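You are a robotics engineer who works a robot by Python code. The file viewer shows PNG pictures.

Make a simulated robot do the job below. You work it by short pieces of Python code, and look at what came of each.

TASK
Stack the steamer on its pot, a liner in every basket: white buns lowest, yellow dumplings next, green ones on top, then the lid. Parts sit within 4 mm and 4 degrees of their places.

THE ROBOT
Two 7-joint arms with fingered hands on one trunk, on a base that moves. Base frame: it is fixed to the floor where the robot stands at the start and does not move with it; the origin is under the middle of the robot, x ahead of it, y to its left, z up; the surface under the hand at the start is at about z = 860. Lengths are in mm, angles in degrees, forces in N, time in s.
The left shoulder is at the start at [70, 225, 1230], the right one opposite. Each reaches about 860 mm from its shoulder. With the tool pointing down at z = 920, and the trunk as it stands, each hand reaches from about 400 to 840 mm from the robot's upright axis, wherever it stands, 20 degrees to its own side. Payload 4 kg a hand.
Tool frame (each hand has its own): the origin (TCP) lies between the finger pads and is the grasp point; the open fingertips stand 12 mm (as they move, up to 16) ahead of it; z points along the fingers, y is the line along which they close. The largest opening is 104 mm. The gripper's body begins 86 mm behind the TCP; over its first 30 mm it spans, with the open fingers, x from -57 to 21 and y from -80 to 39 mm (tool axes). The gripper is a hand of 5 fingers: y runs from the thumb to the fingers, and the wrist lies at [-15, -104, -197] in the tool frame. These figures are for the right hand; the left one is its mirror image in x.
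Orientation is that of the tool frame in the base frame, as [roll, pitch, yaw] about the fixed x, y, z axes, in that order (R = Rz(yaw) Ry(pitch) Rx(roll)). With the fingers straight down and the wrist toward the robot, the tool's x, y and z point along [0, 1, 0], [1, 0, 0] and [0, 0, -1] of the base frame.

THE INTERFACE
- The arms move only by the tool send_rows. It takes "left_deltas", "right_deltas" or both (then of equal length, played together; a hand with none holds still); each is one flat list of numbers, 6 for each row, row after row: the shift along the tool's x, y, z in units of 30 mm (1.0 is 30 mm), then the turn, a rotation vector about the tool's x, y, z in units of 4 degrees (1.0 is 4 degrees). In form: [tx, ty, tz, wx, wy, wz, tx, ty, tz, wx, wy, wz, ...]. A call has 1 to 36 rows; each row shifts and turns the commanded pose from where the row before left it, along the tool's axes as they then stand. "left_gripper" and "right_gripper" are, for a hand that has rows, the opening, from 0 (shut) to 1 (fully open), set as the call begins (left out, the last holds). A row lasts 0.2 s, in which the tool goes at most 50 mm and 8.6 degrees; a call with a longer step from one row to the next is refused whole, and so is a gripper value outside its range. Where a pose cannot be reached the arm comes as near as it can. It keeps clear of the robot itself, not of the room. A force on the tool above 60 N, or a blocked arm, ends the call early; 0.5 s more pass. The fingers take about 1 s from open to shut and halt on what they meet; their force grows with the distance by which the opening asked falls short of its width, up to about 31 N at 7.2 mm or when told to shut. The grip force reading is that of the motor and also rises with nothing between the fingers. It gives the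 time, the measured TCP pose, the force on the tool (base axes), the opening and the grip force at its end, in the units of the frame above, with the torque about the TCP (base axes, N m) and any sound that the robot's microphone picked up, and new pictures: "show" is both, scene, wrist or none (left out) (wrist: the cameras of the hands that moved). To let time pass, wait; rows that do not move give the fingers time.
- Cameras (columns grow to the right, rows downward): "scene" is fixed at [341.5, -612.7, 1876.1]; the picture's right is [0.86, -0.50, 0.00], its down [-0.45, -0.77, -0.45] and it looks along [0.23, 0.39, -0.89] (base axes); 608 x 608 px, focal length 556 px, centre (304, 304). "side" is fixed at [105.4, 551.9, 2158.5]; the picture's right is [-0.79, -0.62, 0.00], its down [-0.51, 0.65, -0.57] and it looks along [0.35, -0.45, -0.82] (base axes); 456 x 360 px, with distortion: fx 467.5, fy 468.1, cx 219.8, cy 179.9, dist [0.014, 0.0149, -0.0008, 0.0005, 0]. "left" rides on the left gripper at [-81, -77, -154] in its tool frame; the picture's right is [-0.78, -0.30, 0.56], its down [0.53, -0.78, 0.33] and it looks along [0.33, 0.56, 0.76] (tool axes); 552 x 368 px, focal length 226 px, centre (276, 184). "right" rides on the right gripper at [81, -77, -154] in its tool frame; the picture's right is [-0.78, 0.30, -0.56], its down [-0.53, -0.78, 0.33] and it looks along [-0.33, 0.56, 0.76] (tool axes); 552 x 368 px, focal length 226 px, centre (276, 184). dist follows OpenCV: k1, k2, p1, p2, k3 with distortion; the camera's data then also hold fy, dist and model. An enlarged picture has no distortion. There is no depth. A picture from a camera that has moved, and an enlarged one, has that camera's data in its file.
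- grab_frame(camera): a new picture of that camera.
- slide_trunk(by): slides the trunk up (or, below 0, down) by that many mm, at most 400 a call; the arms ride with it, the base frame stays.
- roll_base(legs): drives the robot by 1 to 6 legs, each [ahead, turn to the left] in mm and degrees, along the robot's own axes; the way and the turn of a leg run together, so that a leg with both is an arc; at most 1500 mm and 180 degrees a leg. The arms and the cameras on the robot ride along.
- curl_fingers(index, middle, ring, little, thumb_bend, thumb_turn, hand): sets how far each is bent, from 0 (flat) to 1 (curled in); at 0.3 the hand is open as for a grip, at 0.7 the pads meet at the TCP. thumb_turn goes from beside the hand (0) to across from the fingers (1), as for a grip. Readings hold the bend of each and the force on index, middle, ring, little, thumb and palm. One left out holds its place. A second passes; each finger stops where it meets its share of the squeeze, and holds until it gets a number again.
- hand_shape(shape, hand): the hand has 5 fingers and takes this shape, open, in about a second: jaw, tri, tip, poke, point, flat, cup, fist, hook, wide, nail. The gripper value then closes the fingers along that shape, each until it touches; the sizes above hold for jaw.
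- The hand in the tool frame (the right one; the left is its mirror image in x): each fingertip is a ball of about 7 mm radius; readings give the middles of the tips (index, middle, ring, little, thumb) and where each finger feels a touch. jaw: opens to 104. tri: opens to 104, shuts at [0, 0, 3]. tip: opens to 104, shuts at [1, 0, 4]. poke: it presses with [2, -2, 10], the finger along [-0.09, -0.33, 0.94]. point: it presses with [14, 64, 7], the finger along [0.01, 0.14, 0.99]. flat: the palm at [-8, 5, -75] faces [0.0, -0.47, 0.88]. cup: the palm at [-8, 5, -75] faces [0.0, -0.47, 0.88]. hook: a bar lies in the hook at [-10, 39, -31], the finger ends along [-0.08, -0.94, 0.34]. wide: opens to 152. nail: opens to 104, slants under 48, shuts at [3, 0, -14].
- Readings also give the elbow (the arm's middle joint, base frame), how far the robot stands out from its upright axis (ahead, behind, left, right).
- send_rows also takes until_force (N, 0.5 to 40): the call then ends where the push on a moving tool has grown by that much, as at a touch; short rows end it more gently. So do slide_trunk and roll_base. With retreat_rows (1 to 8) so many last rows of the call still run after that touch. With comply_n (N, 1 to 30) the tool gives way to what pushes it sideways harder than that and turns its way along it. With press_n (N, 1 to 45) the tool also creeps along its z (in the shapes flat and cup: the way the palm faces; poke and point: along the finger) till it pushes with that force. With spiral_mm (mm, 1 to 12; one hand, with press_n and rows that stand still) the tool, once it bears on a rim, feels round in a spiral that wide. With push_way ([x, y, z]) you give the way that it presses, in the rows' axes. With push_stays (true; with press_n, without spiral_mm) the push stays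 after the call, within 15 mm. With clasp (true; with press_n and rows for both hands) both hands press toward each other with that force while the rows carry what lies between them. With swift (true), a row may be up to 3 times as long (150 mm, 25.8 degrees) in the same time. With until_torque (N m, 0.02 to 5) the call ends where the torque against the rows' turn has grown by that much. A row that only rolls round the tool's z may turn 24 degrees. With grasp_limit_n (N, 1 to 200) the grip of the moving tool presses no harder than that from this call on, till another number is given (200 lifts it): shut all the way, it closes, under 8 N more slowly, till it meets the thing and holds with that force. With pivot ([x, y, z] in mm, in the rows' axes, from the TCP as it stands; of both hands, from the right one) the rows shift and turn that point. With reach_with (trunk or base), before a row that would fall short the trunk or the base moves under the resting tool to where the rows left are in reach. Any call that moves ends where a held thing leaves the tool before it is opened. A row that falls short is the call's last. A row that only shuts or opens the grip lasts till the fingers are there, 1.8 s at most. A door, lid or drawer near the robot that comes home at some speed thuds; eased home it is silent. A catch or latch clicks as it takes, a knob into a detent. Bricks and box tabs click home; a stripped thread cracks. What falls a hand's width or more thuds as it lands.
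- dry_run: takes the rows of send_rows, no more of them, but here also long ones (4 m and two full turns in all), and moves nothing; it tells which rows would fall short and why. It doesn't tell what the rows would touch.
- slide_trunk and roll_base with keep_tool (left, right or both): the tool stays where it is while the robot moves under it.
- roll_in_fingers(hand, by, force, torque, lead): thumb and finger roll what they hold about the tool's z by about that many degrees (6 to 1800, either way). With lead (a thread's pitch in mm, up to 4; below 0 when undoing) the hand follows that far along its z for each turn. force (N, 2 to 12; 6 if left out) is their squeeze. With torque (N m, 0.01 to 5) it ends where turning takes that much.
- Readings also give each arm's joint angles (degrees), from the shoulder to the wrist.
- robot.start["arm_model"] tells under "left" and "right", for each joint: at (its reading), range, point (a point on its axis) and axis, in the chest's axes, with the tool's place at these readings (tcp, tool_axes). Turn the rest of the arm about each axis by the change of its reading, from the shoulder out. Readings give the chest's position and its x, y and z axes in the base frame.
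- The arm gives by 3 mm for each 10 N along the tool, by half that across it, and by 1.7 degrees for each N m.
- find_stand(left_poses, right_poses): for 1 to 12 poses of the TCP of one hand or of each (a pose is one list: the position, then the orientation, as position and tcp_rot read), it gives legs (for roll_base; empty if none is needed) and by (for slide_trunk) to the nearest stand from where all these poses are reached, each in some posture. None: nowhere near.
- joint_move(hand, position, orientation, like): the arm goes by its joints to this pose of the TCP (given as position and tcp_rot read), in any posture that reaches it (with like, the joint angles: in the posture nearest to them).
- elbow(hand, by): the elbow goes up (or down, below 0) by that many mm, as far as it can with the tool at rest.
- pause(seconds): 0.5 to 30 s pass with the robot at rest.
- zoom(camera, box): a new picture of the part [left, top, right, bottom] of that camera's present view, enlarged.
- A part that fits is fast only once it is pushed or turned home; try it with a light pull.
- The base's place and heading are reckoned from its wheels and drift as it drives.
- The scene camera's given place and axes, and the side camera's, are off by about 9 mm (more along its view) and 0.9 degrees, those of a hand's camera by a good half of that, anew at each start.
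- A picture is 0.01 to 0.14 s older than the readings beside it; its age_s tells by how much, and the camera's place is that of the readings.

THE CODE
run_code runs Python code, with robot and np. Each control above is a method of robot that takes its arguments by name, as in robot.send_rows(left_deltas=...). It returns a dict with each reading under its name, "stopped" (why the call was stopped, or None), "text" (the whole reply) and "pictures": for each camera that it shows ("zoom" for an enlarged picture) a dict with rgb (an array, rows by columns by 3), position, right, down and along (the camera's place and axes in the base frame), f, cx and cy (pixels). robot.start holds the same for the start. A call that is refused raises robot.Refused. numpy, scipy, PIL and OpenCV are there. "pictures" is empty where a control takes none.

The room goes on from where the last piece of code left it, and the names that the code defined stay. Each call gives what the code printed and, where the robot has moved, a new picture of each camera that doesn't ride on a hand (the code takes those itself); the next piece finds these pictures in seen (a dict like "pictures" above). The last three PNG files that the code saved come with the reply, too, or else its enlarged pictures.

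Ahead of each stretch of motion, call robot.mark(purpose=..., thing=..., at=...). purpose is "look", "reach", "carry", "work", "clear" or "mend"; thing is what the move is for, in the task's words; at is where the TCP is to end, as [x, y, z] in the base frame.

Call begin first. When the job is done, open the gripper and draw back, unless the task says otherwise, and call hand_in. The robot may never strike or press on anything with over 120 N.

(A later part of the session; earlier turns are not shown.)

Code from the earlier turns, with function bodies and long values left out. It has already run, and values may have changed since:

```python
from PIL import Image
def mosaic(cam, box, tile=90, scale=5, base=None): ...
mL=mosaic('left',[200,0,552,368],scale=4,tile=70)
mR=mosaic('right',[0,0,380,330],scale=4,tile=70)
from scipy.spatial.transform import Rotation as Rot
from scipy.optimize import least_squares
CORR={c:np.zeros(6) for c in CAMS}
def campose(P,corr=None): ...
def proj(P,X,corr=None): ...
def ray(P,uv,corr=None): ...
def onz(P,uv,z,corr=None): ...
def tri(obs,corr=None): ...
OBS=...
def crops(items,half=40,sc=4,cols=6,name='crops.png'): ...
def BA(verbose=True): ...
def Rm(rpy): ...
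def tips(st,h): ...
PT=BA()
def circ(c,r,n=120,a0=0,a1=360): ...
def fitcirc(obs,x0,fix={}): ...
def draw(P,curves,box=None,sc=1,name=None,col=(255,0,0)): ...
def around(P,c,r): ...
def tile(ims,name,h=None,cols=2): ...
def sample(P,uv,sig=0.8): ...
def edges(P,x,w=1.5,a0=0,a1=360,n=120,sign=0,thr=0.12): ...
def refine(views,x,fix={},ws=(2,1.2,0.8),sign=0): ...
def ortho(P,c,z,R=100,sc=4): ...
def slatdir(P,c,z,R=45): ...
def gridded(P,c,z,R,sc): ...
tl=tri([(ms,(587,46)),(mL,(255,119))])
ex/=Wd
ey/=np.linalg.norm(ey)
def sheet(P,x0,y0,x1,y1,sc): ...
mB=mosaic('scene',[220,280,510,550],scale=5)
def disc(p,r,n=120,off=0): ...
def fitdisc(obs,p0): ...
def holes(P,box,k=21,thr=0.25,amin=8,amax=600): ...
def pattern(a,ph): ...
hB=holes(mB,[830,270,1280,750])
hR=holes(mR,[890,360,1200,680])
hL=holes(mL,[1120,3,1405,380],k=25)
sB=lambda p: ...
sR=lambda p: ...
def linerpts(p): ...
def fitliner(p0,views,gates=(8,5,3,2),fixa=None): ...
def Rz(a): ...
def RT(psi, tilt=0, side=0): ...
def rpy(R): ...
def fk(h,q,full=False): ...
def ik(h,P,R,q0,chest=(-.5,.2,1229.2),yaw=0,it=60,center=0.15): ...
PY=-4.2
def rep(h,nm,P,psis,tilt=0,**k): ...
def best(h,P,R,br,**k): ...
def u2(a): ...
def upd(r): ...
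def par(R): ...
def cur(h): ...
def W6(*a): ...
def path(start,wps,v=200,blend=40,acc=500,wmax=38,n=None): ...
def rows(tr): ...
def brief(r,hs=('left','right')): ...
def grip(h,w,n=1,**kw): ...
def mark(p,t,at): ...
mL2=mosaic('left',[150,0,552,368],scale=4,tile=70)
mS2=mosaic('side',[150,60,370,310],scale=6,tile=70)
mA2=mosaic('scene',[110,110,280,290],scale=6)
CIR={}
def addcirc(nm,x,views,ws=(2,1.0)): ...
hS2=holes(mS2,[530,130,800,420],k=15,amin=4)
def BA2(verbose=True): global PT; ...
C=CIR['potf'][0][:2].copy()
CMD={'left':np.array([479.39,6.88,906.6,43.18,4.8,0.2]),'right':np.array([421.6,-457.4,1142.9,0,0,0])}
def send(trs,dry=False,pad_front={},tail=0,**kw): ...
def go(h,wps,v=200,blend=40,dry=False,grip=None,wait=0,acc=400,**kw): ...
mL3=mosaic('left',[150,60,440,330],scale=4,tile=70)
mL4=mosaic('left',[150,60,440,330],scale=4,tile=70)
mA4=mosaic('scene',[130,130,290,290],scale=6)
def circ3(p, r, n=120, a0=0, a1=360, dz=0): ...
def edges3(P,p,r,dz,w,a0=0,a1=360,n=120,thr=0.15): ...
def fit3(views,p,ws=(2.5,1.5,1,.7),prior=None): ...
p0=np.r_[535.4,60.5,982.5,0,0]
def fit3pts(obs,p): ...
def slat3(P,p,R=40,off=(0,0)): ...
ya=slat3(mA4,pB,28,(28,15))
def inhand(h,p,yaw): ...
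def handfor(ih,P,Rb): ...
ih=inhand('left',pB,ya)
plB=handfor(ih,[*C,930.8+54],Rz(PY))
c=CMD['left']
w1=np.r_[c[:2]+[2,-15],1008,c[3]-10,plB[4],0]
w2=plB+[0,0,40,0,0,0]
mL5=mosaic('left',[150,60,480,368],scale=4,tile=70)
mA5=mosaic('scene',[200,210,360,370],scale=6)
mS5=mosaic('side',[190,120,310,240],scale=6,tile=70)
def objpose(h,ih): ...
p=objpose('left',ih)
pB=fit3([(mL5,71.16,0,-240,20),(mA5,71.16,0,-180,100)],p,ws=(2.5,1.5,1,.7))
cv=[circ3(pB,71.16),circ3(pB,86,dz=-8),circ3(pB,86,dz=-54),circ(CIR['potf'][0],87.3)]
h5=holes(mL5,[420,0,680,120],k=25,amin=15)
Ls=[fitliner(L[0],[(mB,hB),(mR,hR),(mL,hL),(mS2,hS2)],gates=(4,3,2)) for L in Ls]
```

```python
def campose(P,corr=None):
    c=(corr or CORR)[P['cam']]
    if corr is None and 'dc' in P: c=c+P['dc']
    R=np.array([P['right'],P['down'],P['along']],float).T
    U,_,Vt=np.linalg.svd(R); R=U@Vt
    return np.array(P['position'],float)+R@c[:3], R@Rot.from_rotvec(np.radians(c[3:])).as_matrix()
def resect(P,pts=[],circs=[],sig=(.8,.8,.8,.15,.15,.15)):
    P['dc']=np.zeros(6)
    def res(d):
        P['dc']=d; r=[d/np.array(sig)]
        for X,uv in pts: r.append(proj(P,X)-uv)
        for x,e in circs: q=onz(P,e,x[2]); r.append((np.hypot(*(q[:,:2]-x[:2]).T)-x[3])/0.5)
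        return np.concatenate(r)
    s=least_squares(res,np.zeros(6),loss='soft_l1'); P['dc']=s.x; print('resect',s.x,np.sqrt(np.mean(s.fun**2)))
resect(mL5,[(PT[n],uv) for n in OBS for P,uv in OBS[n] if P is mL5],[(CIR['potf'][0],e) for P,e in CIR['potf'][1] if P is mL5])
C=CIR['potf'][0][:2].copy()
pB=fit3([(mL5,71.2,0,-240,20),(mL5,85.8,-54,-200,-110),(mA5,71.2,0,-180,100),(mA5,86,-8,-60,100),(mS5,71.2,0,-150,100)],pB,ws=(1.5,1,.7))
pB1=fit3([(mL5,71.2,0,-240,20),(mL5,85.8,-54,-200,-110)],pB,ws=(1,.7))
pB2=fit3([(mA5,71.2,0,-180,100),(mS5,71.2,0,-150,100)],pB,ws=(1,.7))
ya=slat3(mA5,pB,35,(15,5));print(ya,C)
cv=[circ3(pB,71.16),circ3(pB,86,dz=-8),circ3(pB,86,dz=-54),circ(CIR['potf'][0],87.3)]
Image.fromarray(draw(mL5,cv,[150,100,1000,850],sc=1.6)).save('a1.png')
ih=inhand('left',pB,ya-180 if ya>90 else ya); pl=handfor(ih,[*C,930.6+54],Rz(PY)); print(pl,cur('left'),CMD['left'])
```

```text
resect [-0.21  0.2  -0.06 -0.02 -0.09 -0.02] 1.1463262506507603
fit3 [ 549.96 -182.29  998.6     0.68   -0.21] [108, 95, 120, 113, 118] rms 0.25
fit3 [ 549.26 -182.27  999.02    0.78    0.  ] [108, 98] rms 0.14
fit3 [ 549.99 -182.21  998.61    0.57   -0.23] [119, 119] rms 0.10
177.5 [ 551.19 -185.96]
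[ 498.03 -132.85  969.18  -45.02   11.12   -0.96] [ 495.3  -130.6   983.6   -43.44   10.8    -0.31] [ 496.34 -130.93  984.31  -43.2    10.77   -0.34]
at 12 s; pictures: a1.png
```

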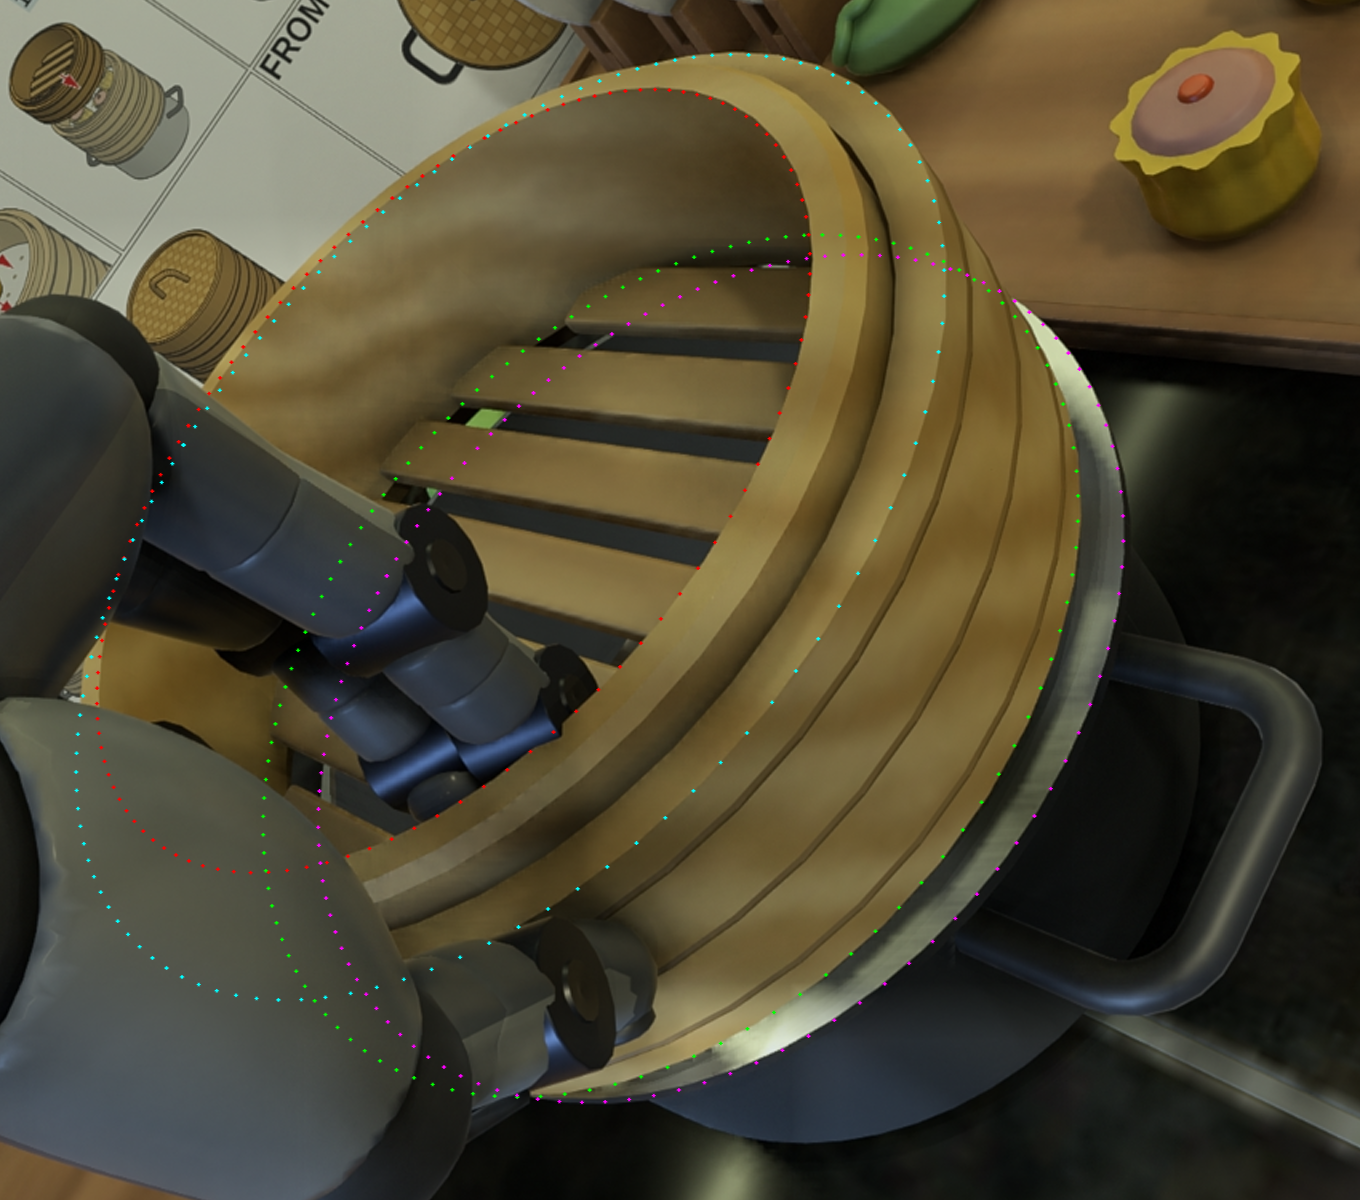

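```python
e=cur('left')-CMD['left']; t=pl-0.5*e
mark('carry','first basket',t)
r=go('left',[t+[0,0,10.5,0,0,0],t+[0,0,-2,0,0,0]],v=[15,15],blend=2,until_force=4,tail=2)
print(r.get('left_mean force'))
mA6=mosaic('scene',[200,210,360,370],scale=6)
mS6=mosaic('side',[190,120,310,240],scale=6,tile=70)
p=objpose('left',ih); print(p)
pB=fit3([(mA6,71.2,0,-180,100),(mS6,71.2,0,-150,100)],p,ws=(2,1,.7))
print(slat3(mA6,pB,35,(15,5)))
```

```text
t 14.4 stopped None
  left [ 499.3  -134.8   969.2   -44.8    11.1    -0.51] F [0.8, -0.8, 1.4] T [0.04, 0.1, -0.01] w 4.1 gf 30.6 ff [17.3, 14.9, 0.0, 0.1, 30.2, 0.0]
     q [99.7, 9.0, -115.7, 103.1, -140.2, 40.7, -98.2] elb [395.6, 255.8, 1274.1] tips [[-9.5, 6.8, 4.0], [8.0, 7.9, 3.8], [25.0, -4.0, -64.8], [37.0, -5.6, -71.1], [-0.7, -13.4, 2.3]]
  > left joints allow a turn about the tool's z of: [90.0, -130.0]
   err left [ 0.75 -1.79  1.67  0.09 -0.01  0.46] 10 rows
[0.51, -0.27, 1.37]
[ 552.66 -187.72  984.6     0.33   -0.29]
fit3 [ 551.34 -186.85  985.06   -0.23   -0.32] [116, 116] rms 0.11
175.75
at 14 s; pictures: scene, side, 409_zoom.png, 410_zoom.png, 411_zoom.png
```

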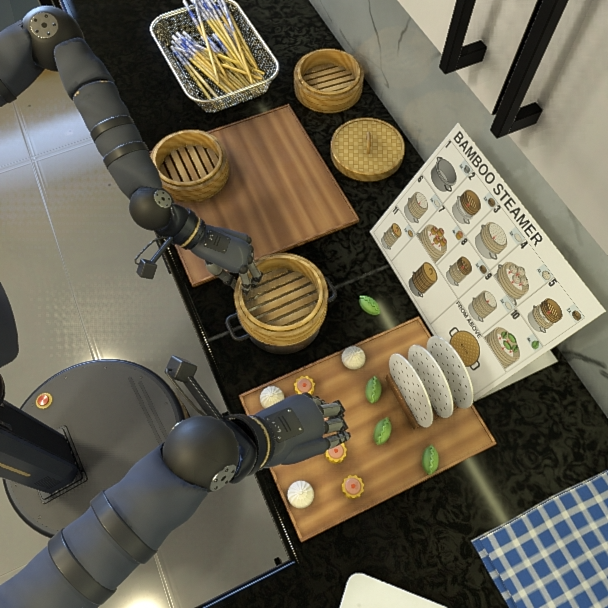

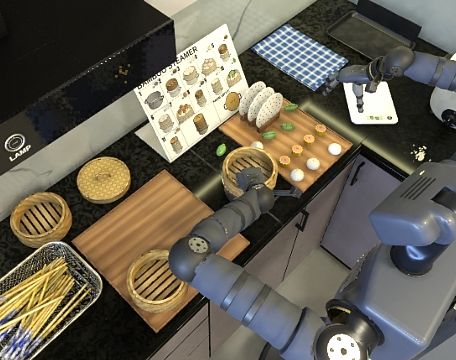

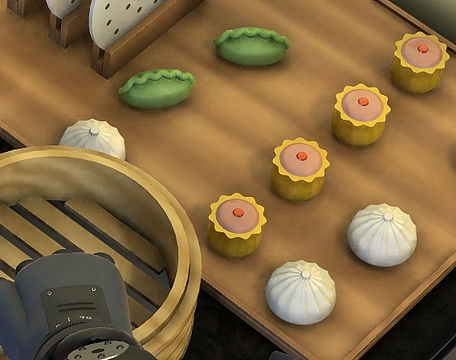

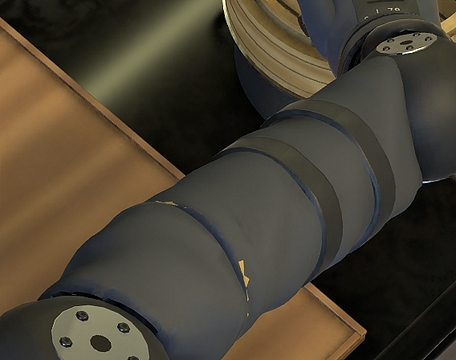

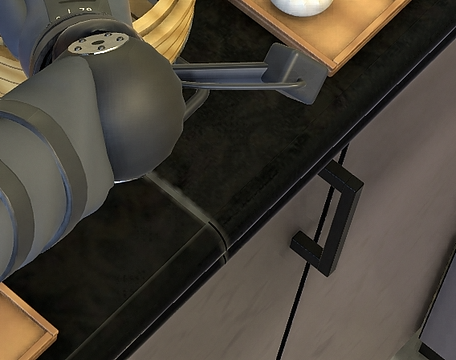

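```python
def toolray(P,uv,pose):
    t,d=ray(P,np.array(uv,float)); R=RT(*pose[3:]); return R.T@(t-pose[:3]),R.T@d
def onx(P,uv,pose,x):
    t,d=toolray(P,uv,pose); return t+d*(x-t[0])/d[0]
ps0=np.r_[robot.start['left_position'],par(Rm(robot.start['left_tcp_rot']))]
ps2=np.array([479.3,8.7,953.4,42.82,5.2,-0.2]); ps3=np.array([479.4,7.9,907.,43.09,5.1,0.1])
R=RT(*ps2[3:])
for nm,a,b in [('PIP',(400,622),(625,627)),('DIP',(473,693),(628,678)),('tIP',(540,1052),(520,865)),('itip',(490,757),(606,712)),('mtip',(433,793),(558,700)),('MCP',(200,565),(570,590)),('tMCP',(385,1095),(470,815))]:
    X=tri([(mL2,a),(mA2,b)]); print(nm,R.T@(X-ps2[:3]),proj(mA2,X)-b)
for nm,P,ps,pip,dip,tip_ in [('104',mL,ps0,(188,618),(238,640),(368,1143)),('45',mL2,ps2,(400,622),(473,693),(540,1052)),('10',mL3,ps3,(427,440),(505,523),(523,743))]:
    print(nm,onx(P,pip,ps,-17),onx(P,dip,ps,-16),onx(P,tip_,ps,-9))
Image.fromarray(draw(mS2,[],[1000,0,1320,340],sc=3)).save('a1.png')
```

```text
PIP [-16.47  44.6  -33.07] [-1.45 -0.08]
DIP [-15.13  38.54  -9.41] [-1.59 -0.13]
tIP [ -6.83 -37.87 -14.78] [-0.59 -1.9 ]
itip [-9.05 29.    0.2 ] [-1.13  0.09]
mtip [ 7.34 28.79 -0.63] [ 0.38 -0.15]
MCP [-14.62  27.33 -82.75] [ 0.45 -0.07]
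tMCP [  1.01 -41.48 -48.3 ] [-0.17  4.07]
104 [-17.    39.75 -40.02] [-16.    45.69 -20.95] [ -9.   -54.25 -21.03]
45 [-17.    42.62 -34.91] [-16.    36.   -12.42] [ -9.   -38.75 -19.59]
10 [-17.    29.55 -31.41] [-16.    19.21  -8.94] [ -9.   -26.31 -17.4 ]
at 14 s; pictures: a1.png
```

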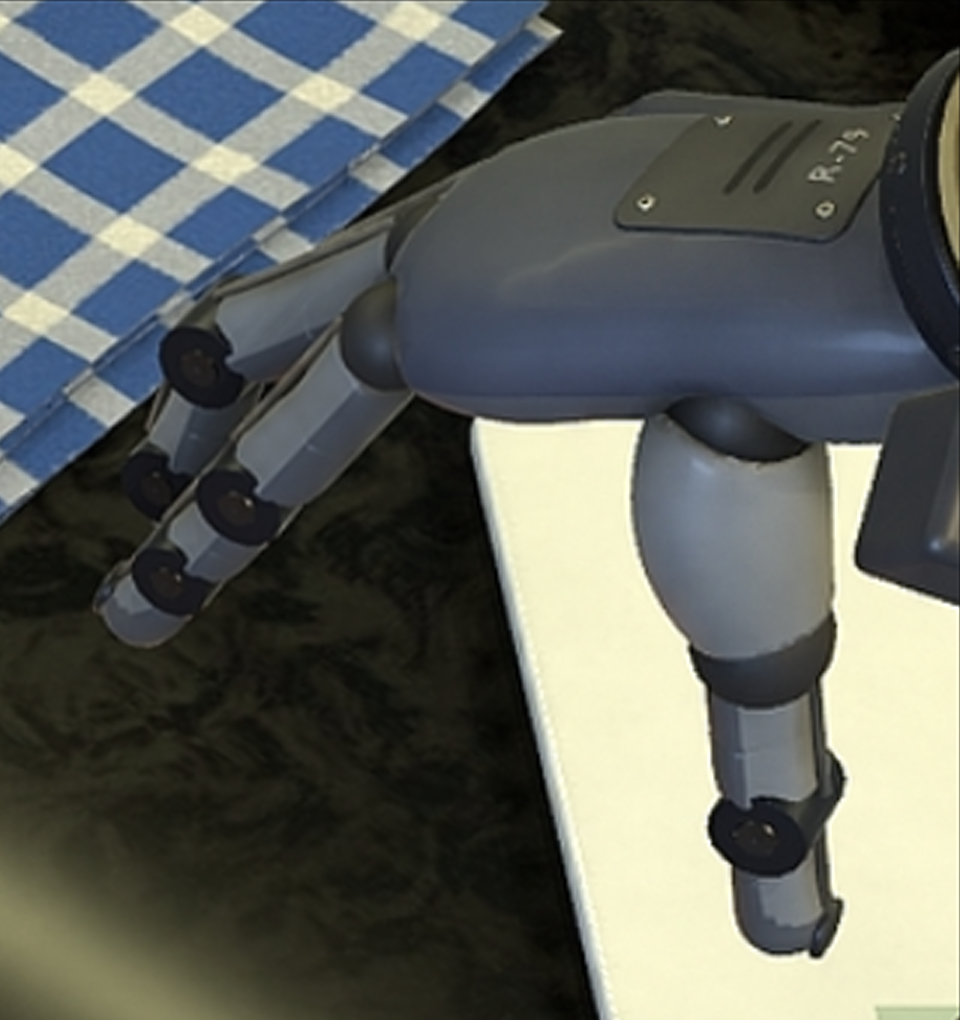

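```python
def handsph(h,w,shape='tip'):
    yt=w/2+7
    d1=np.interp(yt,[8.5,29,59],[11.5,8.5,-10]);d2=np.interp(yt,[8.5,29,59],[21.5,15,-17]);t1=np.interp(yt,[10,30,59],[10,8,-3]);ym=np.interp(yt,[8.5,30,59],[-32,-41,-52])
    S=[]
    def chain(pts,nm,n=4):
        for a,b in zip(pts[:-1],pts[1:]):
            for t in np.linspace(0,1,n): S.append((np.array(a)*(1-t)+np.array(b)*t,nm))
    if shape=='tip':
        chain([(1,yt,3.5,7),(3,yt+d1,-9,8.3),(5,yt+d2,-32,9.5),(8,27,-80,12)],'index')
        chain([(-8,-8,-45,7),(-10,8,-33,9),(-12,30,-36,10),(-12,27,-80,12)],'middle')
    else:
        chain([(8.4,yt,3.5,7),(8.4,yt+d1,-9,8.3),(8.4,yt+d2,-32,9.5),(8,27,-80,12)],'index')
        chain([(-8.4,yt,3.5,7),(-9,yt+d1+2,-8,8.3),(-10,yt+d2+8,-30,9.5),(-12,27,-80,12)],'middle')
    chain([(-25,-7,-52,7),(-27,5,-40,9),(-29,26,-42,10),(-30,22,-84,12)],'ring')
    chain([(-36,-8,-58,7),(-40,2,-50,9),(-44,18,-55,9),(-47,14,-90,11)],'little')
    chain([(0,-yt,2,7),(0,-yt-t1,-17,9),(0,ym,-47,12),(2,-42,-70,16),(2,-45,-95,16)],'thumb')
    chain([(4,15,-92,19),(2,-55,-130,24)],'palm');chain([(-38,10,-98,19),(-34,-55,-130,24)],'palm')
    chain([(-15,-66,-147,38),(-15,-104,-197,50)],'wrist');chain([(84,-82,-162,24),(50,-90,-170,10),(20,-90,-175,10)],'cam')
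    A=np.array([s[0] for s in S])
    if h=='left': A[:,0]*=-1
    return A,[s[1] for s in S]
def d_ring(X,c,r0,r1,z0,z1):
    r=np.hypot(X[:,0]-c[0],X[:,1]-c[1]); dr=np.maximum(r0-r,r-r1) if r0>0 else r-r1; dz=np.maximum(z0-X[:,2],X[:,2]-z1)
    return np.where((dr<0)&(dz<0),np.maximum(dr,dz),np.hypot(np.maximum(dr,0),np.maximum(dz,0)))
def d_box(X,c,R,hs):
    q=np.abs((X-c)@R)-hs; return np.linalg.norm(np.maximum(q,0),axis=1)+np.minimum(q.max(1),0)
def d_disc(X,c,n,r,ht):
    a=(X-c)@n; rr=np.linalg.norm(X-c-a[:,None]*n,axis=1); return np.hypot(np.maximum(rr-r,0),np.maximum(np.abs(a)-ht,0))
def d_ell(X,c,yaw,ax):
    q=(X-c)@Rz(yaw); k0=np.linalg.norm(q/ax,axis=1);k1=np.linalg.norm(q/np.array(ax)**2,axis=1); return k0*(k0-1)/np.maximum(k1,1e-9)
OBJ={}
def o_basket(c,top): return lambda X:np.minimum.reduce([d_ring(X,c,71,78,top-39,top),d_ring(X,c,71,86,top-54,top-8),d_ring(X,c,0,86,top-54,top-39)])
def o_bun(c,z0): return lambda X:d_ell(X,np.r_[c[:2],z0+12],0,np.array([22.5,22.5,20]))
def o_yel(c,z0): return lambda X:d_ring(X,c,0,19,z0,z0+29)
def o_grn(c,yaw,z0): return lambda X:d_ell(X,np.r_[c[:2],z0+10],yaw,np.array([27,14.5,14]))
ZT=867.5
OBJ['table']=lambda X:np.where(X[:,0]>360,X[:,2]-861,500)
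OBJ['pot']=lambda X:np.minimum(d_ring(X,C,0,87.4,861,930.6),d_box(X,np.r_[C,917],Rz(PY),np.array([112,29,5])))
OBJ['S1']=o_basket((551.3,-186.8),985)
OBJ['B2']=o_basket(CIR['B2'][0],922.5);OBJ['B3']=o_basket(CIR['B3'][0],915);OBJ['lid']=lambda X:d_ring(X,(941,91),0,86,861,886)
Ls=[fitliner(L[0],[(mB,hB),(mR,hR),(mL,hL),(mS2,hS2)],gates=(4,3,2)) for L in Ls]
for i,L in enumerate(Ls):
    print(L[0]); n=disc(L[0],1)[1]
    OBJ['L%d'%i]=(lambda c,n:lambda X:d_disc(X,c,n,69,1.6))(L[0][:3]+1.5*n,n)
    OBJ['rack%d'%i]=(lambda c:lambda X:d_box(X,np.r_[c[:2],881],Rz(-5.9),np.array([9,57,15])))(L[0][:3]+1.5*n)
for k in range(1,5): OBJ['W%d'%k]=o_bun(PT['W%d'%k],ZT);OBJ['Y%d'%k]=o_yel(PT['Y%d'%k],ZT)
for k,(c,y,z) in enumerate([((717,-254),105,861),((622,-408),55,ZT),((592,-481),42,ZT),((636,-567),58,ZT)]): OBJ['G%d'%k]=o_grn(np.array(c),y,z)
Rs_=np.stack([ex,ey,np.cross(ex,ey)],1); OBJ['sheet']=lambda X:d_box(X,tl+210*ex+149*ey,Rs_,np.array([211,150,3]))
OBJ['wall']=lambda X:(np.array([1048,-4])-X[:,:2])@u2(-5.7)
OBJ['chop']=lambda X:d_box(X,np.array([690,490,915]),Rz(-6),np.array([130,165,55]))
OBJ['cab']=lambda X:d_box(X,np.array([850,0,1700]),Rz(-5.7),np.array([230,900,220]))
def clear(h,tr,w,shape='tip',held=None,skip=(),thr=12,sub=4):
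    T=np.vstack([a+(b-a)*t for a,b in zip(tr[:-1],tr[1:]) for t in np.arange(sub)/sub]+[tr[-1]])
    A,nm=handsph(h,w,shape)
    if held is not None: A=np.vstack([A,held]);nm=nm+['held']*len(held)
    X=np.concatenate([p[:3]+A[:,:3]@RT(*p[3:]).T for p in T]);rad=np.tile(A[:,3],len(T));out=[]
    isheld=np.tile(np.array(nm)=='held',len(T))
    for k,f in OBJ.items():
        if k in skip: continue
        d=f(X)-rad
        for m in([~isheld,isheld] if held is not None else [~isheld]):
            dd=np.where(m,d,1e9);i=dd.argmin()
            if dd[i]<thr: out.append('%s~%s %.1f@%.1f/%d'%(k,nm[i%len(A)],dd[i],i//len(A)/sub,len(tr)-1))
    print('clear',h,':','; '.join(out) or 'ok')
def linergrasp(L,depth=11):
    _,n,u,v=disc(L,1); P=L[:3]+1.5*n+(69-depth+3)*v; return np.r_[P,L[3],-L[4],0]
gL=linergrasp(Ls[0][0]); print(gL)
th=np.linspace(0,2*np.pi,48); heldL=np.c_[69*np.cos(th),0*th,61+69*np.sin(th),0*th+1.5]
def linerplace(c,floor,psi,theta,e,ihc=(0,0,61)):
    R=RT(psi,90-theta); cen=np.r_[np.array(c)+e*u2(psi),floor+69*np.sin(np.radians(theta))+1.5*np.cos(np.radians(theta))]
    return np.r_[cen-R@ihc,psi,90-theta,0]
for psi in(25.8,85.8):
    pL=linerplace((551.3,-186.8),946,psi,31,7.5); print(pL)
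    tr=path(gL,[gL+[0,0,45,0,0,0],np.r_[590,-400,1105,psi*.3,18,0],pL+[0,0,85,0,0,0],pL],blend=[15,50,35,0])
    clear('right',tr,3,held=heldL,skip=['L0'])
    send({'right':np.vstack([CMD['right'],gL+[0,0,80,0,0,0],tr[::2],tr[-1]])},dry=True)
```

```text
[ 659.35 -453.84  938.31   -5.76    1.47  120.01   18.12]
[ 699.44 -457.79  938.14   -5.89    1.32  120.04   18.16]
[ 739.31 -461.82  938.18   -5.91    1.43  120.01   18.17]
[ 662.4  -454.15  999.26   -5.76   -1.47    0.  ]
[ 510.98 -206.29 1014.24   25.8    59.      0.  ]
clear right : table~held 6.8@0.0/14; S1~held -1.0@13.0/14; rack0~held -9.3@0.0/14; L1~index 8.4@0.0/14
10 rows: ['every row is in reach']
[ 548.02 -231.47 1014.24   85.8    59.      0.  ]
clear right : table~held 6.8@0.0/20; S1~held -1.0@19.0/20; rack0~held -9.3@0.0/20; L1~index 8.4@0.0/20
13 rows: ['every row is in reach']
at 14 s; pictures: scene, side
```

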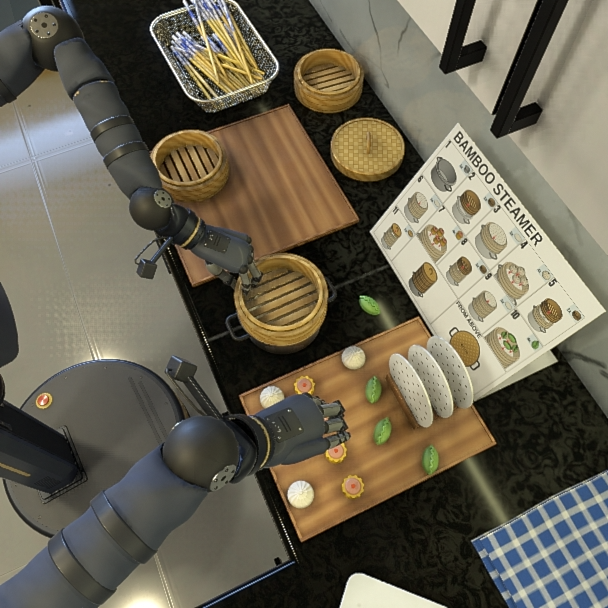

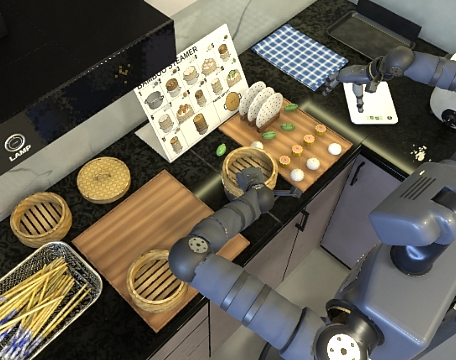

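```python
gB2=W6(CIR['B2'][0][:2]-78.5*u2(43),905,43,9)
mark('clear','first basket',CMD['left']+[0,0,60,0,0,0])
grip('left',42)
mark('reach','first liner',gL)
r=upd(robot.hand_shape(shape='tip',hand='right')); brief(r,['right'])
c=CMD['left']
tl_=path(c,[c+[0,0,65,0,0,0],gB2+[0,0,110,0,0,0],gB2+[0,0,70,0,0,0]],blend=[28,35,0],acc=400)
tr_=path(CMD['right'],[gL+[-30,0,90,0,0,0],gL+[0,0,40,0,0,0]],blend=[50,0],acc=300)
clear('left',tl_,42,'tri');clear('right',tr_,16)
r=send({'left':tl_,'right':tr_},right_gripper=16/104)
mR2=mosaic('right',[0,0,400,368],scale=4,tile=70)
Image.fromarray(mR2['rgb']).save('a1.png')
mA7=mosaic('scene',[200,230,500,480],scale=5)
Image.fromarray(mA7['rgb']).save('a2.png')
mS7=mosaic('side',[190,20,370,220],scale=6,tile=70)
Image.fromarray(mS7['rgb']).save('a3.png')
```

```text
t 16.1 stopped None
  left [ 498.7  -133.8   966.8   -44.78   11.2    -0.61] F [-0.3, -0.4, 0.0] T [0.03, -0.02, -0.01] w 42.5 gf 0.0 ff [0.0, 0.0, 0.0, 0.1, 0.0, 0.0]
     q [99.3, 9.0, -115.7, 103.0, -140.7, 40.7, -98.1] elb [395.8, 259.5, 1271.9] tips [[-7.4, 27.9, 4.4], [9.4, 28.2, 3.8], [24.7, -7.3, -56.9], [37.1, -9.1, -61.8], [0.2, -28.7, 3.4]]
  > left joints allow a turn about the tool's z of: [90.0, -130.0]
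t 17.0 stopped None
  right [ 421.7 -457.6 1142.3   -0.    -0.     0. ] F [1.1, -0.4, 0.4] T [0.0, 0.03, -0.01] w 103.5 gf 0.0 ff [0.1, 0.0, 0.0, 0.1, 0.1, 0.0]
     q [36.5, 113.1, -29.2, 117.4, 99.8, -54.1, 18.2] elb [12.9, -533.4, 1332.7] tips [[1.2, 58.4, 2.8], [-8.9, -2.5, -45.7], [-24.9, -7.3, -53.0], [-36.1, -9.0, -57.0], [-0.1, -59.3, 2.3]]
clear left : S1~thumb 9.4@0.0/16
clear right : ok
t 20.9 stopped None
  left [496.  190.9 975.8  43.    9.3   0. ] F [-0.5, -0.6, 0.4] T [-0.01, -0.04, 0.0] w 42.5 gf 0.2 ff [0.1, 0.0, 0.0, 0.1, 0.1, 0.1]
     q [104.5, 32.0, -122.0, 122.2, -126.1, 96.0, -43.1] elb [352.5, 386.6, 1292.4] tips [[-7.4, 27.9, 4.4], [9.4, 28.2, 3.8], [24.9, -6.2, -56.4], [36.0, -9.1, -61.9], [0.2, -28.7, 3.4]]
  right [ 663.1 -453.7 1039.2   -5.9   -1.4   -0.2] F [-0.2, 0.8, -0.4] T [-0.01, -0.02, 0.0] w 15.1 gf 0.1 ff [0.0, 0.0, 0.1, 0.0, 0.0, 0.0]
     q [-56.5, 131.8, 30.3, 70.8, 112.8, -34.0, 17.4] elb [269.2, -463.3, 1341.3] tips [[0.0, 13.3, 3.6], [-8.8, -3.8, -46.5], [-24.7, -7.0, -55.0], [-36.8, -7.8, -61.5], [0.3, -15.6, 2.9]]
  > left joints allow a turn about the tool's z of: [90.0, -250.0]
  > right joints allow a turn about the tool's z of: [70.0, -40.0]
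   err left [0.07 0.13 0.8  0.   0.3  0.  ] 16 rows
   err right [ 0.7   0.45 -0.06 -0.14  0.07 -0.2 ] 16 rows
at 21 s; pictures: scene, side, a1.png, a2.png, a3.png
```

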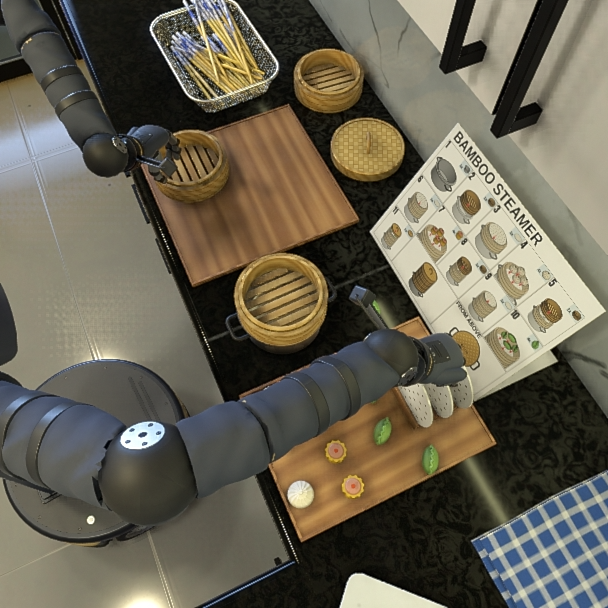

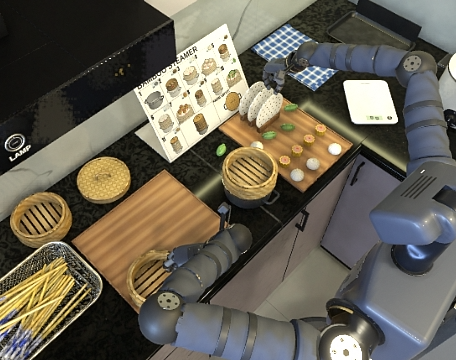

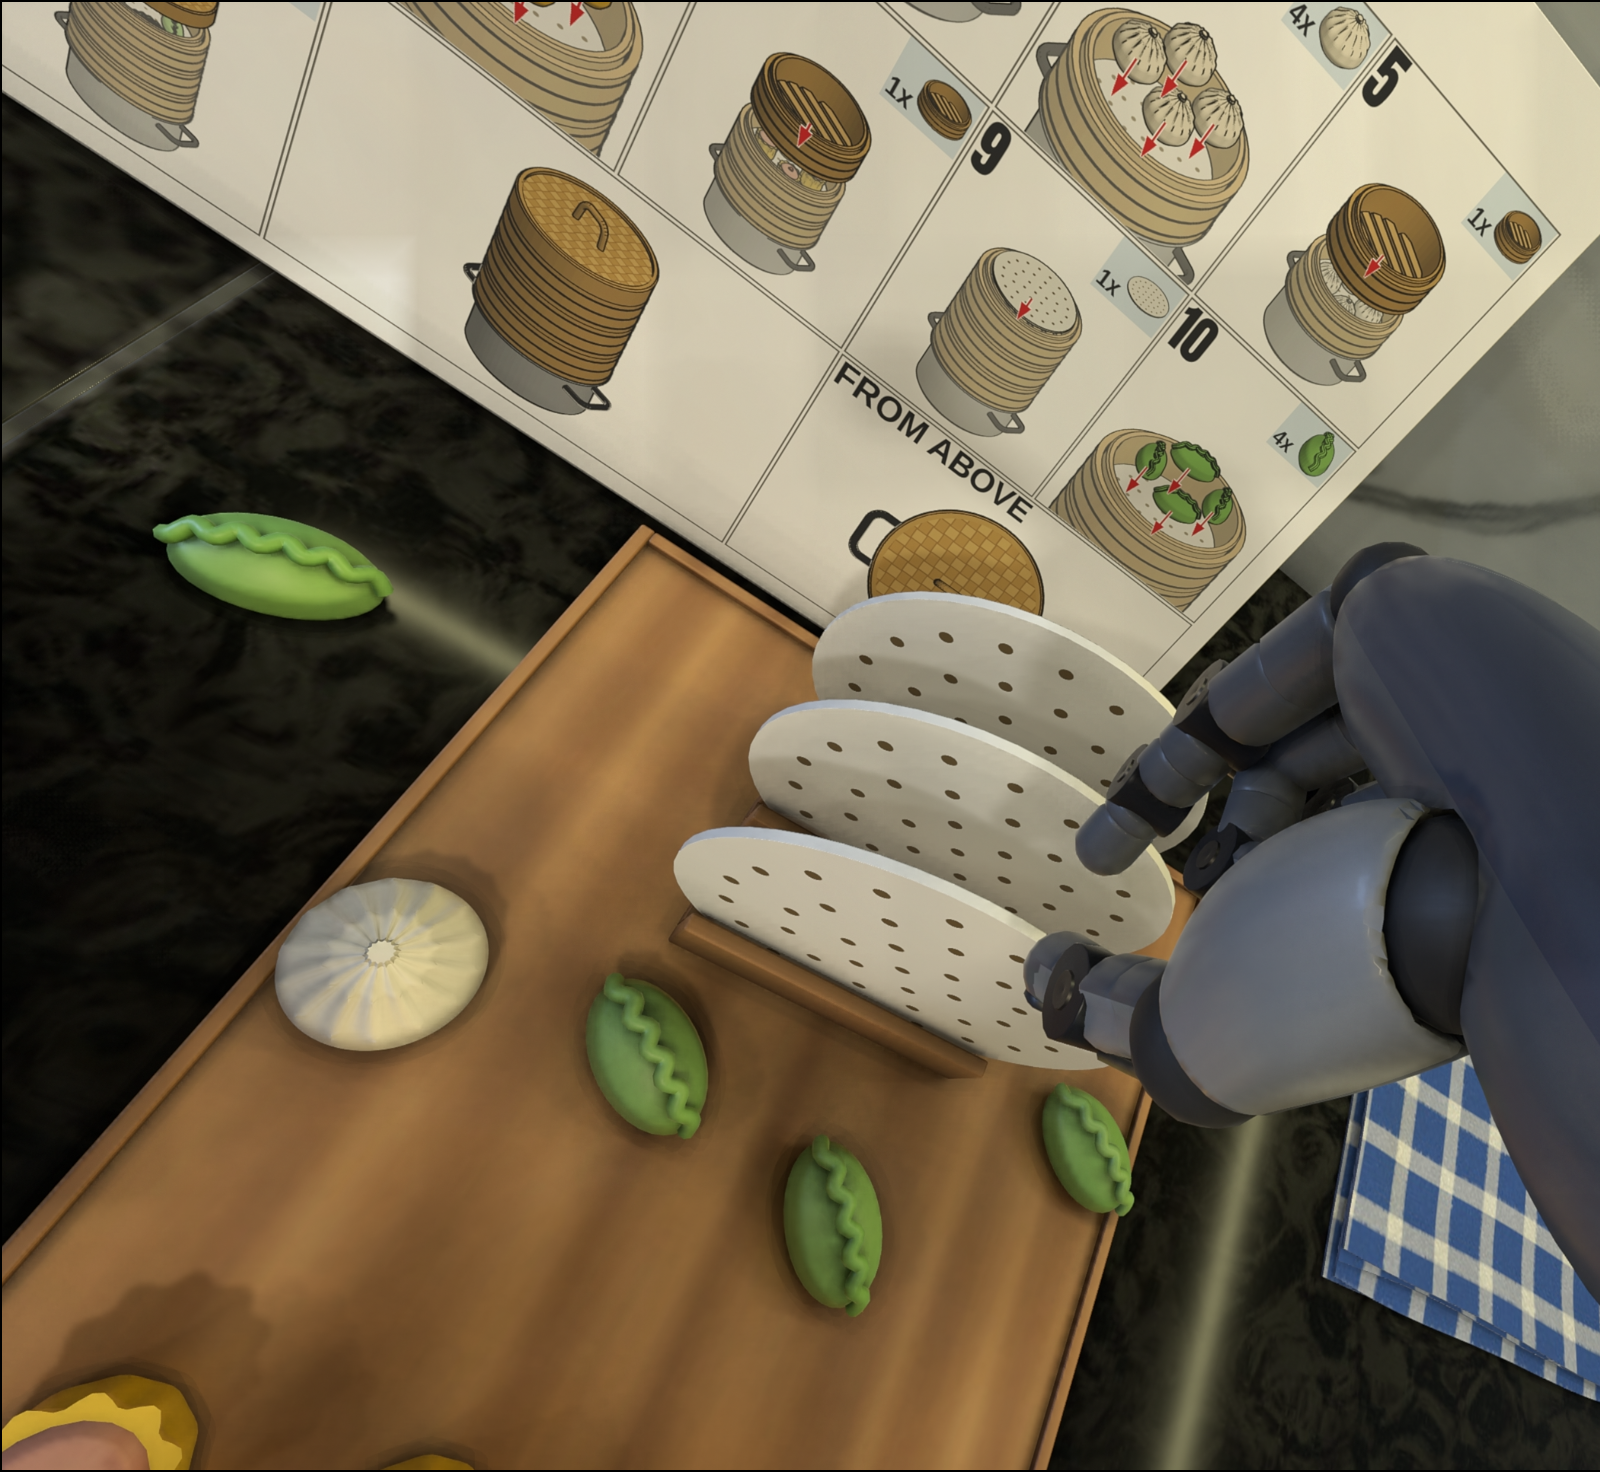

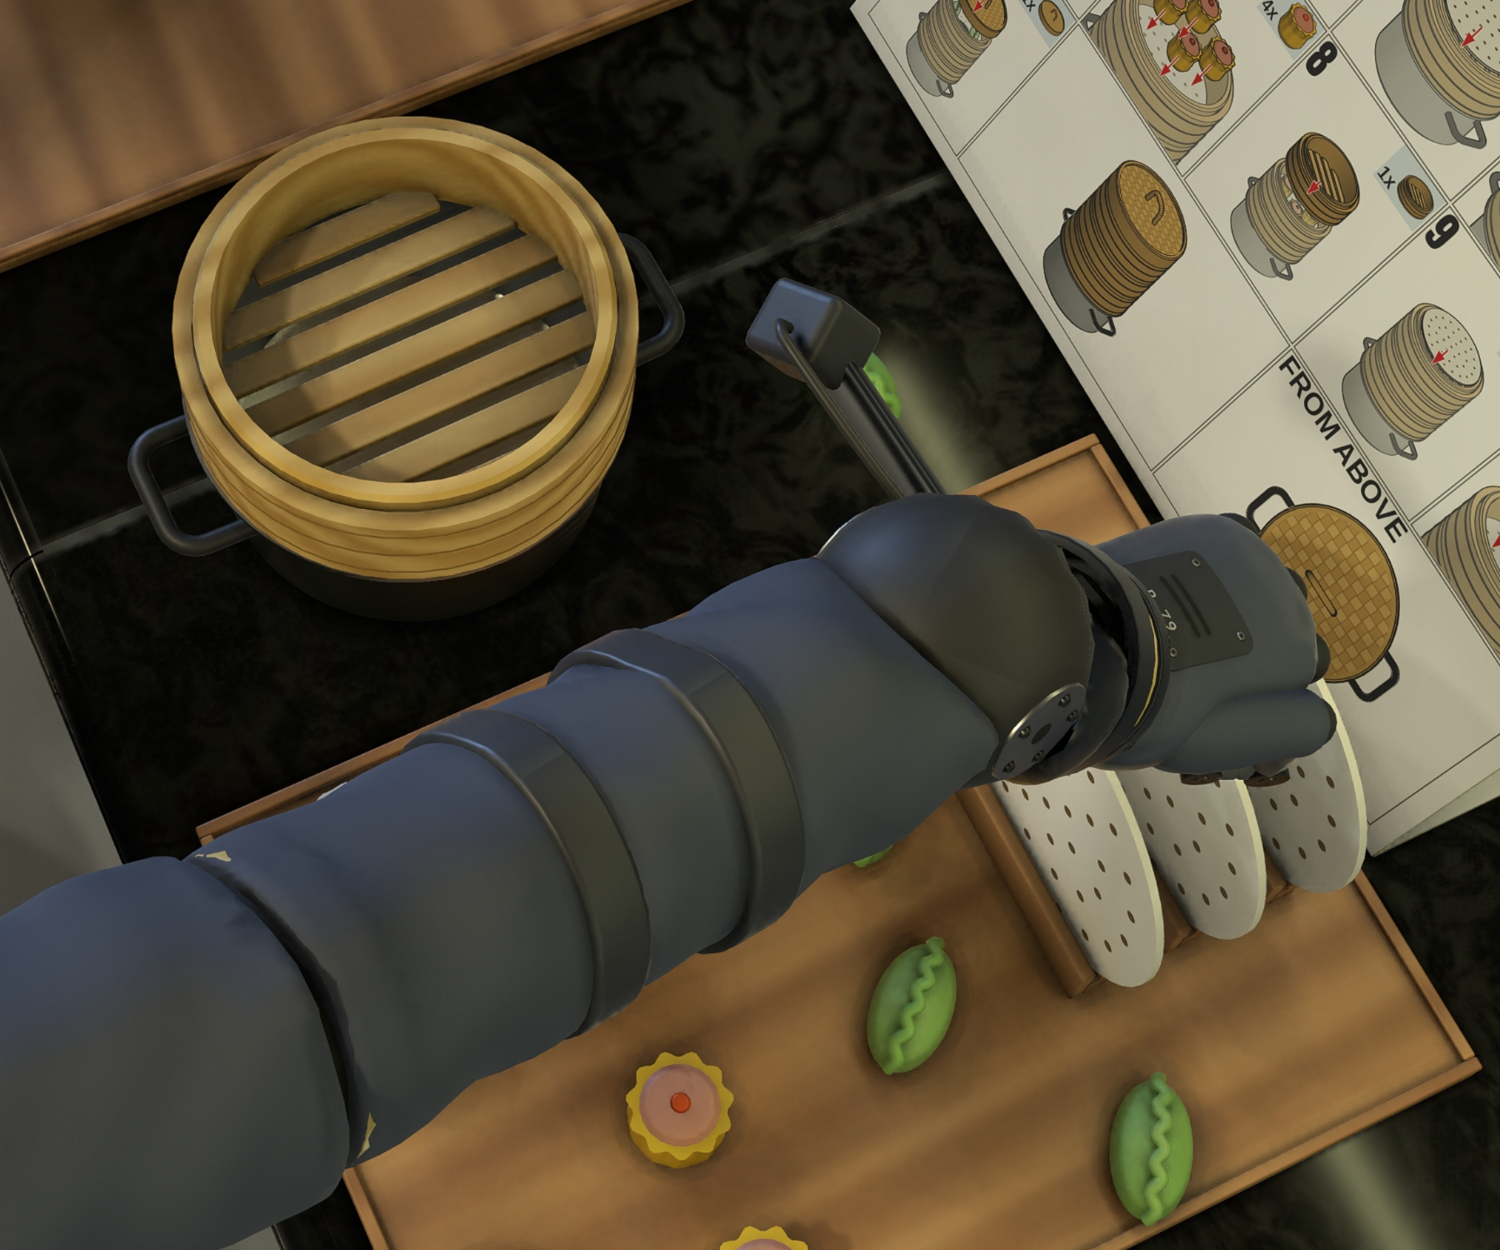

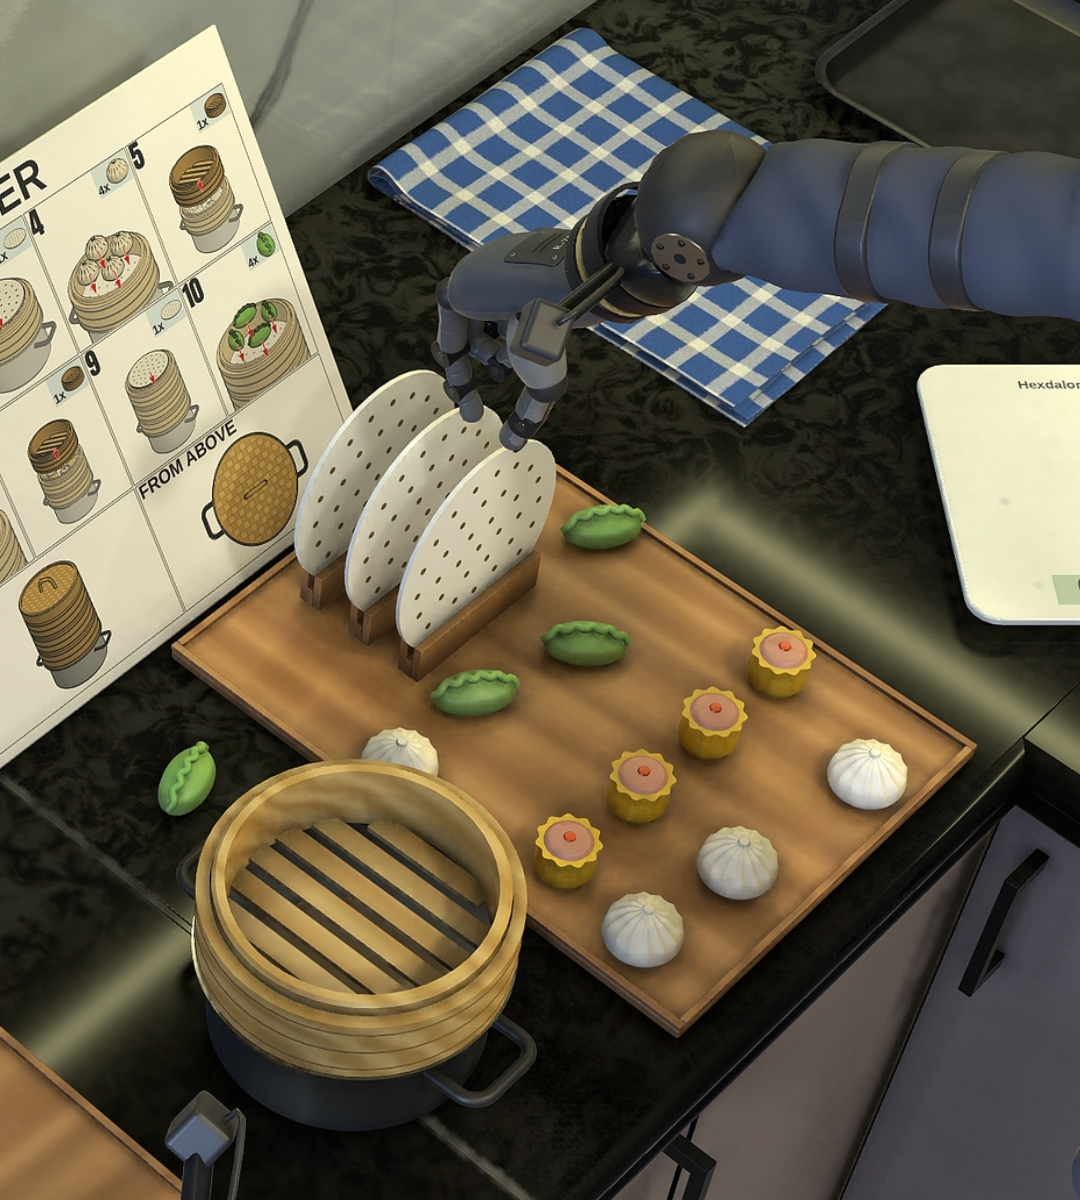

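```python
h2=holes(mR2,[680,600,1180,1070],k=25,amin=15)
for li,L in enumerate(Ls):
    X=linerpts(L[0]); ds=[]
    for i in range(37):
        d=np.linalg.norm(h2-proj(mR2,X[i]),axis=1)
        if d.min()<7:
            ds.append(proj(mR2,X[i])-h2[d.argmin()])
    med=np.median(ds,0); print(li,med,len(ds))
    for i in range(37):
        d=np.linalg.norm(h2-proj(mR2,X[i])+med,axis=1); k='L%d_%d'%(li,i)
        if d.min()<2.5 and k in OBS: OBS[k].append((mR2,tuple(h2[d.argmin()])))
print(proj(mR2,PT['W4'])-(381,952),proj(mR2,PT['TRfl'])-(643,524))
OBS['W4'].append((mR2,(381,952)));OBS['TRfl'].append((mR2,(643,524)))
addcirc('S1',np.array([551.3,-186.8,985,71.2]),[mA7,mS7])
BA2(True)
Ls=[fitliner(L[0],[(mB,hB),(mR,hR),(mL,hL),(mS2,hS2),(mR2,h2)],gates=(4,3,2)) for L in Ls]
for L in Ls: print(L)
C=CIR['potf'][0][:2].copy()
gL=linergrasp(Ls[0][0])
def seq(h,pts): return send({h:np.vstack([CMD[h]]+[np.array(p) for p in pts])},dry=True)
for psi in(25.8,85.8):
    pL=linerplace(CIR['S1'][0][:2],946,psi,31,7.5)
    seq('right',[gL,gL+[0,0,45,0,0,0],np.r_[590,-400,1105,psi*.3,18,0],pL+[0,0,85,0,0,0],pL,pL+np.r_[-40*u2(psi),20,0,0,0],W6(450,-324,1000,41),W6(450,-324,880,41),W6(450,-324,1030,41),W6(525,-157,1030,41),W6(525,-157,960,41),W6(525,-157,1030,41),W6(434,-397,1000,41),W6(434,-397,880,41),W6(434,-397,1030,41),W6(580,-160,1030,125),W6(580,-160,960,125)])
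```

```text
0 [1.31 0.9 ] 30
1 [1.03 0.57] 27
2 [1.07 0.59] 18
[1.86 0.3 ] [3.06 0.28]
S1 scene [ 0.08 -0.28] 83
S1 side [ 0.13 -0.13] 87
scene [  7.09  -4.4  -13.31  -0.32   0.11   0.28] [1.3  1.08 1.07 0.06 0.07 0.07]
side [ 3.   -0.26  0.62 -0.05  0.24 -0.85] [1.79 1.84 1.71 0.07 0.07 0.07]
left [ 2.97  2.6   2.64 -0.25 -0.23 -0.28] [0.54 0.48 0.61 0.07 0.07 0.07]
right [ 3.18  1.62  1.56 -0.07 -0.23 -0.2 ] [0.6  0.57 0.71 0.08 0.08 0.07]
TLfl [850.75 311.68 872.88] [1.13 1.26 1.19]
TLfr [813.46 -64.68 872.85] [0.94 0.85 1.2 ]
TLnr [425.49 -25.62 872.96] [0.6  0.85 1.2 ]
TLnl [463.72 349.96 872.96] [0.89 1.07 1.19]
TRnl [ 399.33 -287.3   872.84] [0.56 0.6  1.21]
TRnr [ 372.64 -563.26  872.92] [0.79 0.86 1.21]
TRfl [ 787.83 -325.8   872.83] [0.85 0.65 1.18]
Y1 [ 511.68 -339.02  898.48] [0.5  0.5  0.94]
Y2 [ 504.94 -404.69  898.24] [0.67 0.64 1.  ]
Y3 [ 498.39 -470.39  898.2 ] [0.63 0.61 0.99]
Y4 [ 491.88 -536.37  898.19] [0.69 0.67 0.99]
W1 [ 449.67 -324.76  899.35] [0.45 0.48 0.9 ]
W2 [ 433.59 -397.53  899.28] [0.6  0.61 0.95]
W3 [ 409.06 -499.99  899.26] [0.62 0.65 0.95]
W4 [ 625.   -334.53  899.27] [0.54 0.48 0.92]
SHbl [ 819.36 -101.93  866.91] [1.13 0.87 1.61]
potf [ 551.25 -185.89  930.54   87.37] [0.39 0.37 0.84 0.12]
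poti [ 551.19 -185.87  938.48   75.12] [0.39 0.37 0.84 0.11]
B1 [534.59  60.83 922.42  71.21] [0.47 0.5  0.94 0.12]
B2 [553.01 244.42 922.5   71.24] [0.65 0.67 0.94 0.12]
B3 [972.98 321.41 914.84  71.24] [1.01 1.07 1.15 0.13]
S1 [ 551.52 -186.95  984.74   71.26] [0.39 0.37 0.8  0.12]
views [[ 0.05 -0.23  0.02  0.01 -0.   -0.01]
 [ 0.29  0.04  0.01  0.    0.06  0.02]
 [-0.03 -0.02 -0.04  0.   -0.02 -0.02]
 [ 0.06  0.04  0.04 -0.    0.01  0.01]
 [-0.32  0.22 -0.02 -0.01 -0.07 -0.02]] rms 0.5111004672447137
(array([ 659.67, -453.68,  938.16,   -5.7 ,    1.51,  120.03,   18.12]), [33, 33, 0, 33, 30], np.float64(0.22987321508282044))
(array([ 699.66, -457.62,  938.06,   -5.73,    1.42,  120.08,   18.14]), [33, 7, 5, 25, 27], np.float64(0.4669271433503984))
(array([ 739.59, -461.6 ,  938.09,   -5.74,    1.41,  120.08,   18.15]), [29, 8, 5, 24, 16], np.float64(0.47786118000836475))
17 rows: ['right hand would fall short: row 10, 11, 12, 16, 17 (row 10: joint 2, 7 at its end (1 is at the shoulder); short by 31.0 mm and 0.0 degrees; another posture of the arm reaches the last pose; with reach_with the robot looks for a place from which the rows are in reach)']
17 rows: ['right hand would fall short: row 4, 5, 6, 7, 16, 17 (row 4: joint 1, 5 at its end (1 is at the shoulder); short by 109.0 mm and 45.0 degrees; another posture of the arm reaches the last pose; with reach_with the robot looks for a place from which the rows are in reach)']
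at 21 s; pictures: scene, side
```

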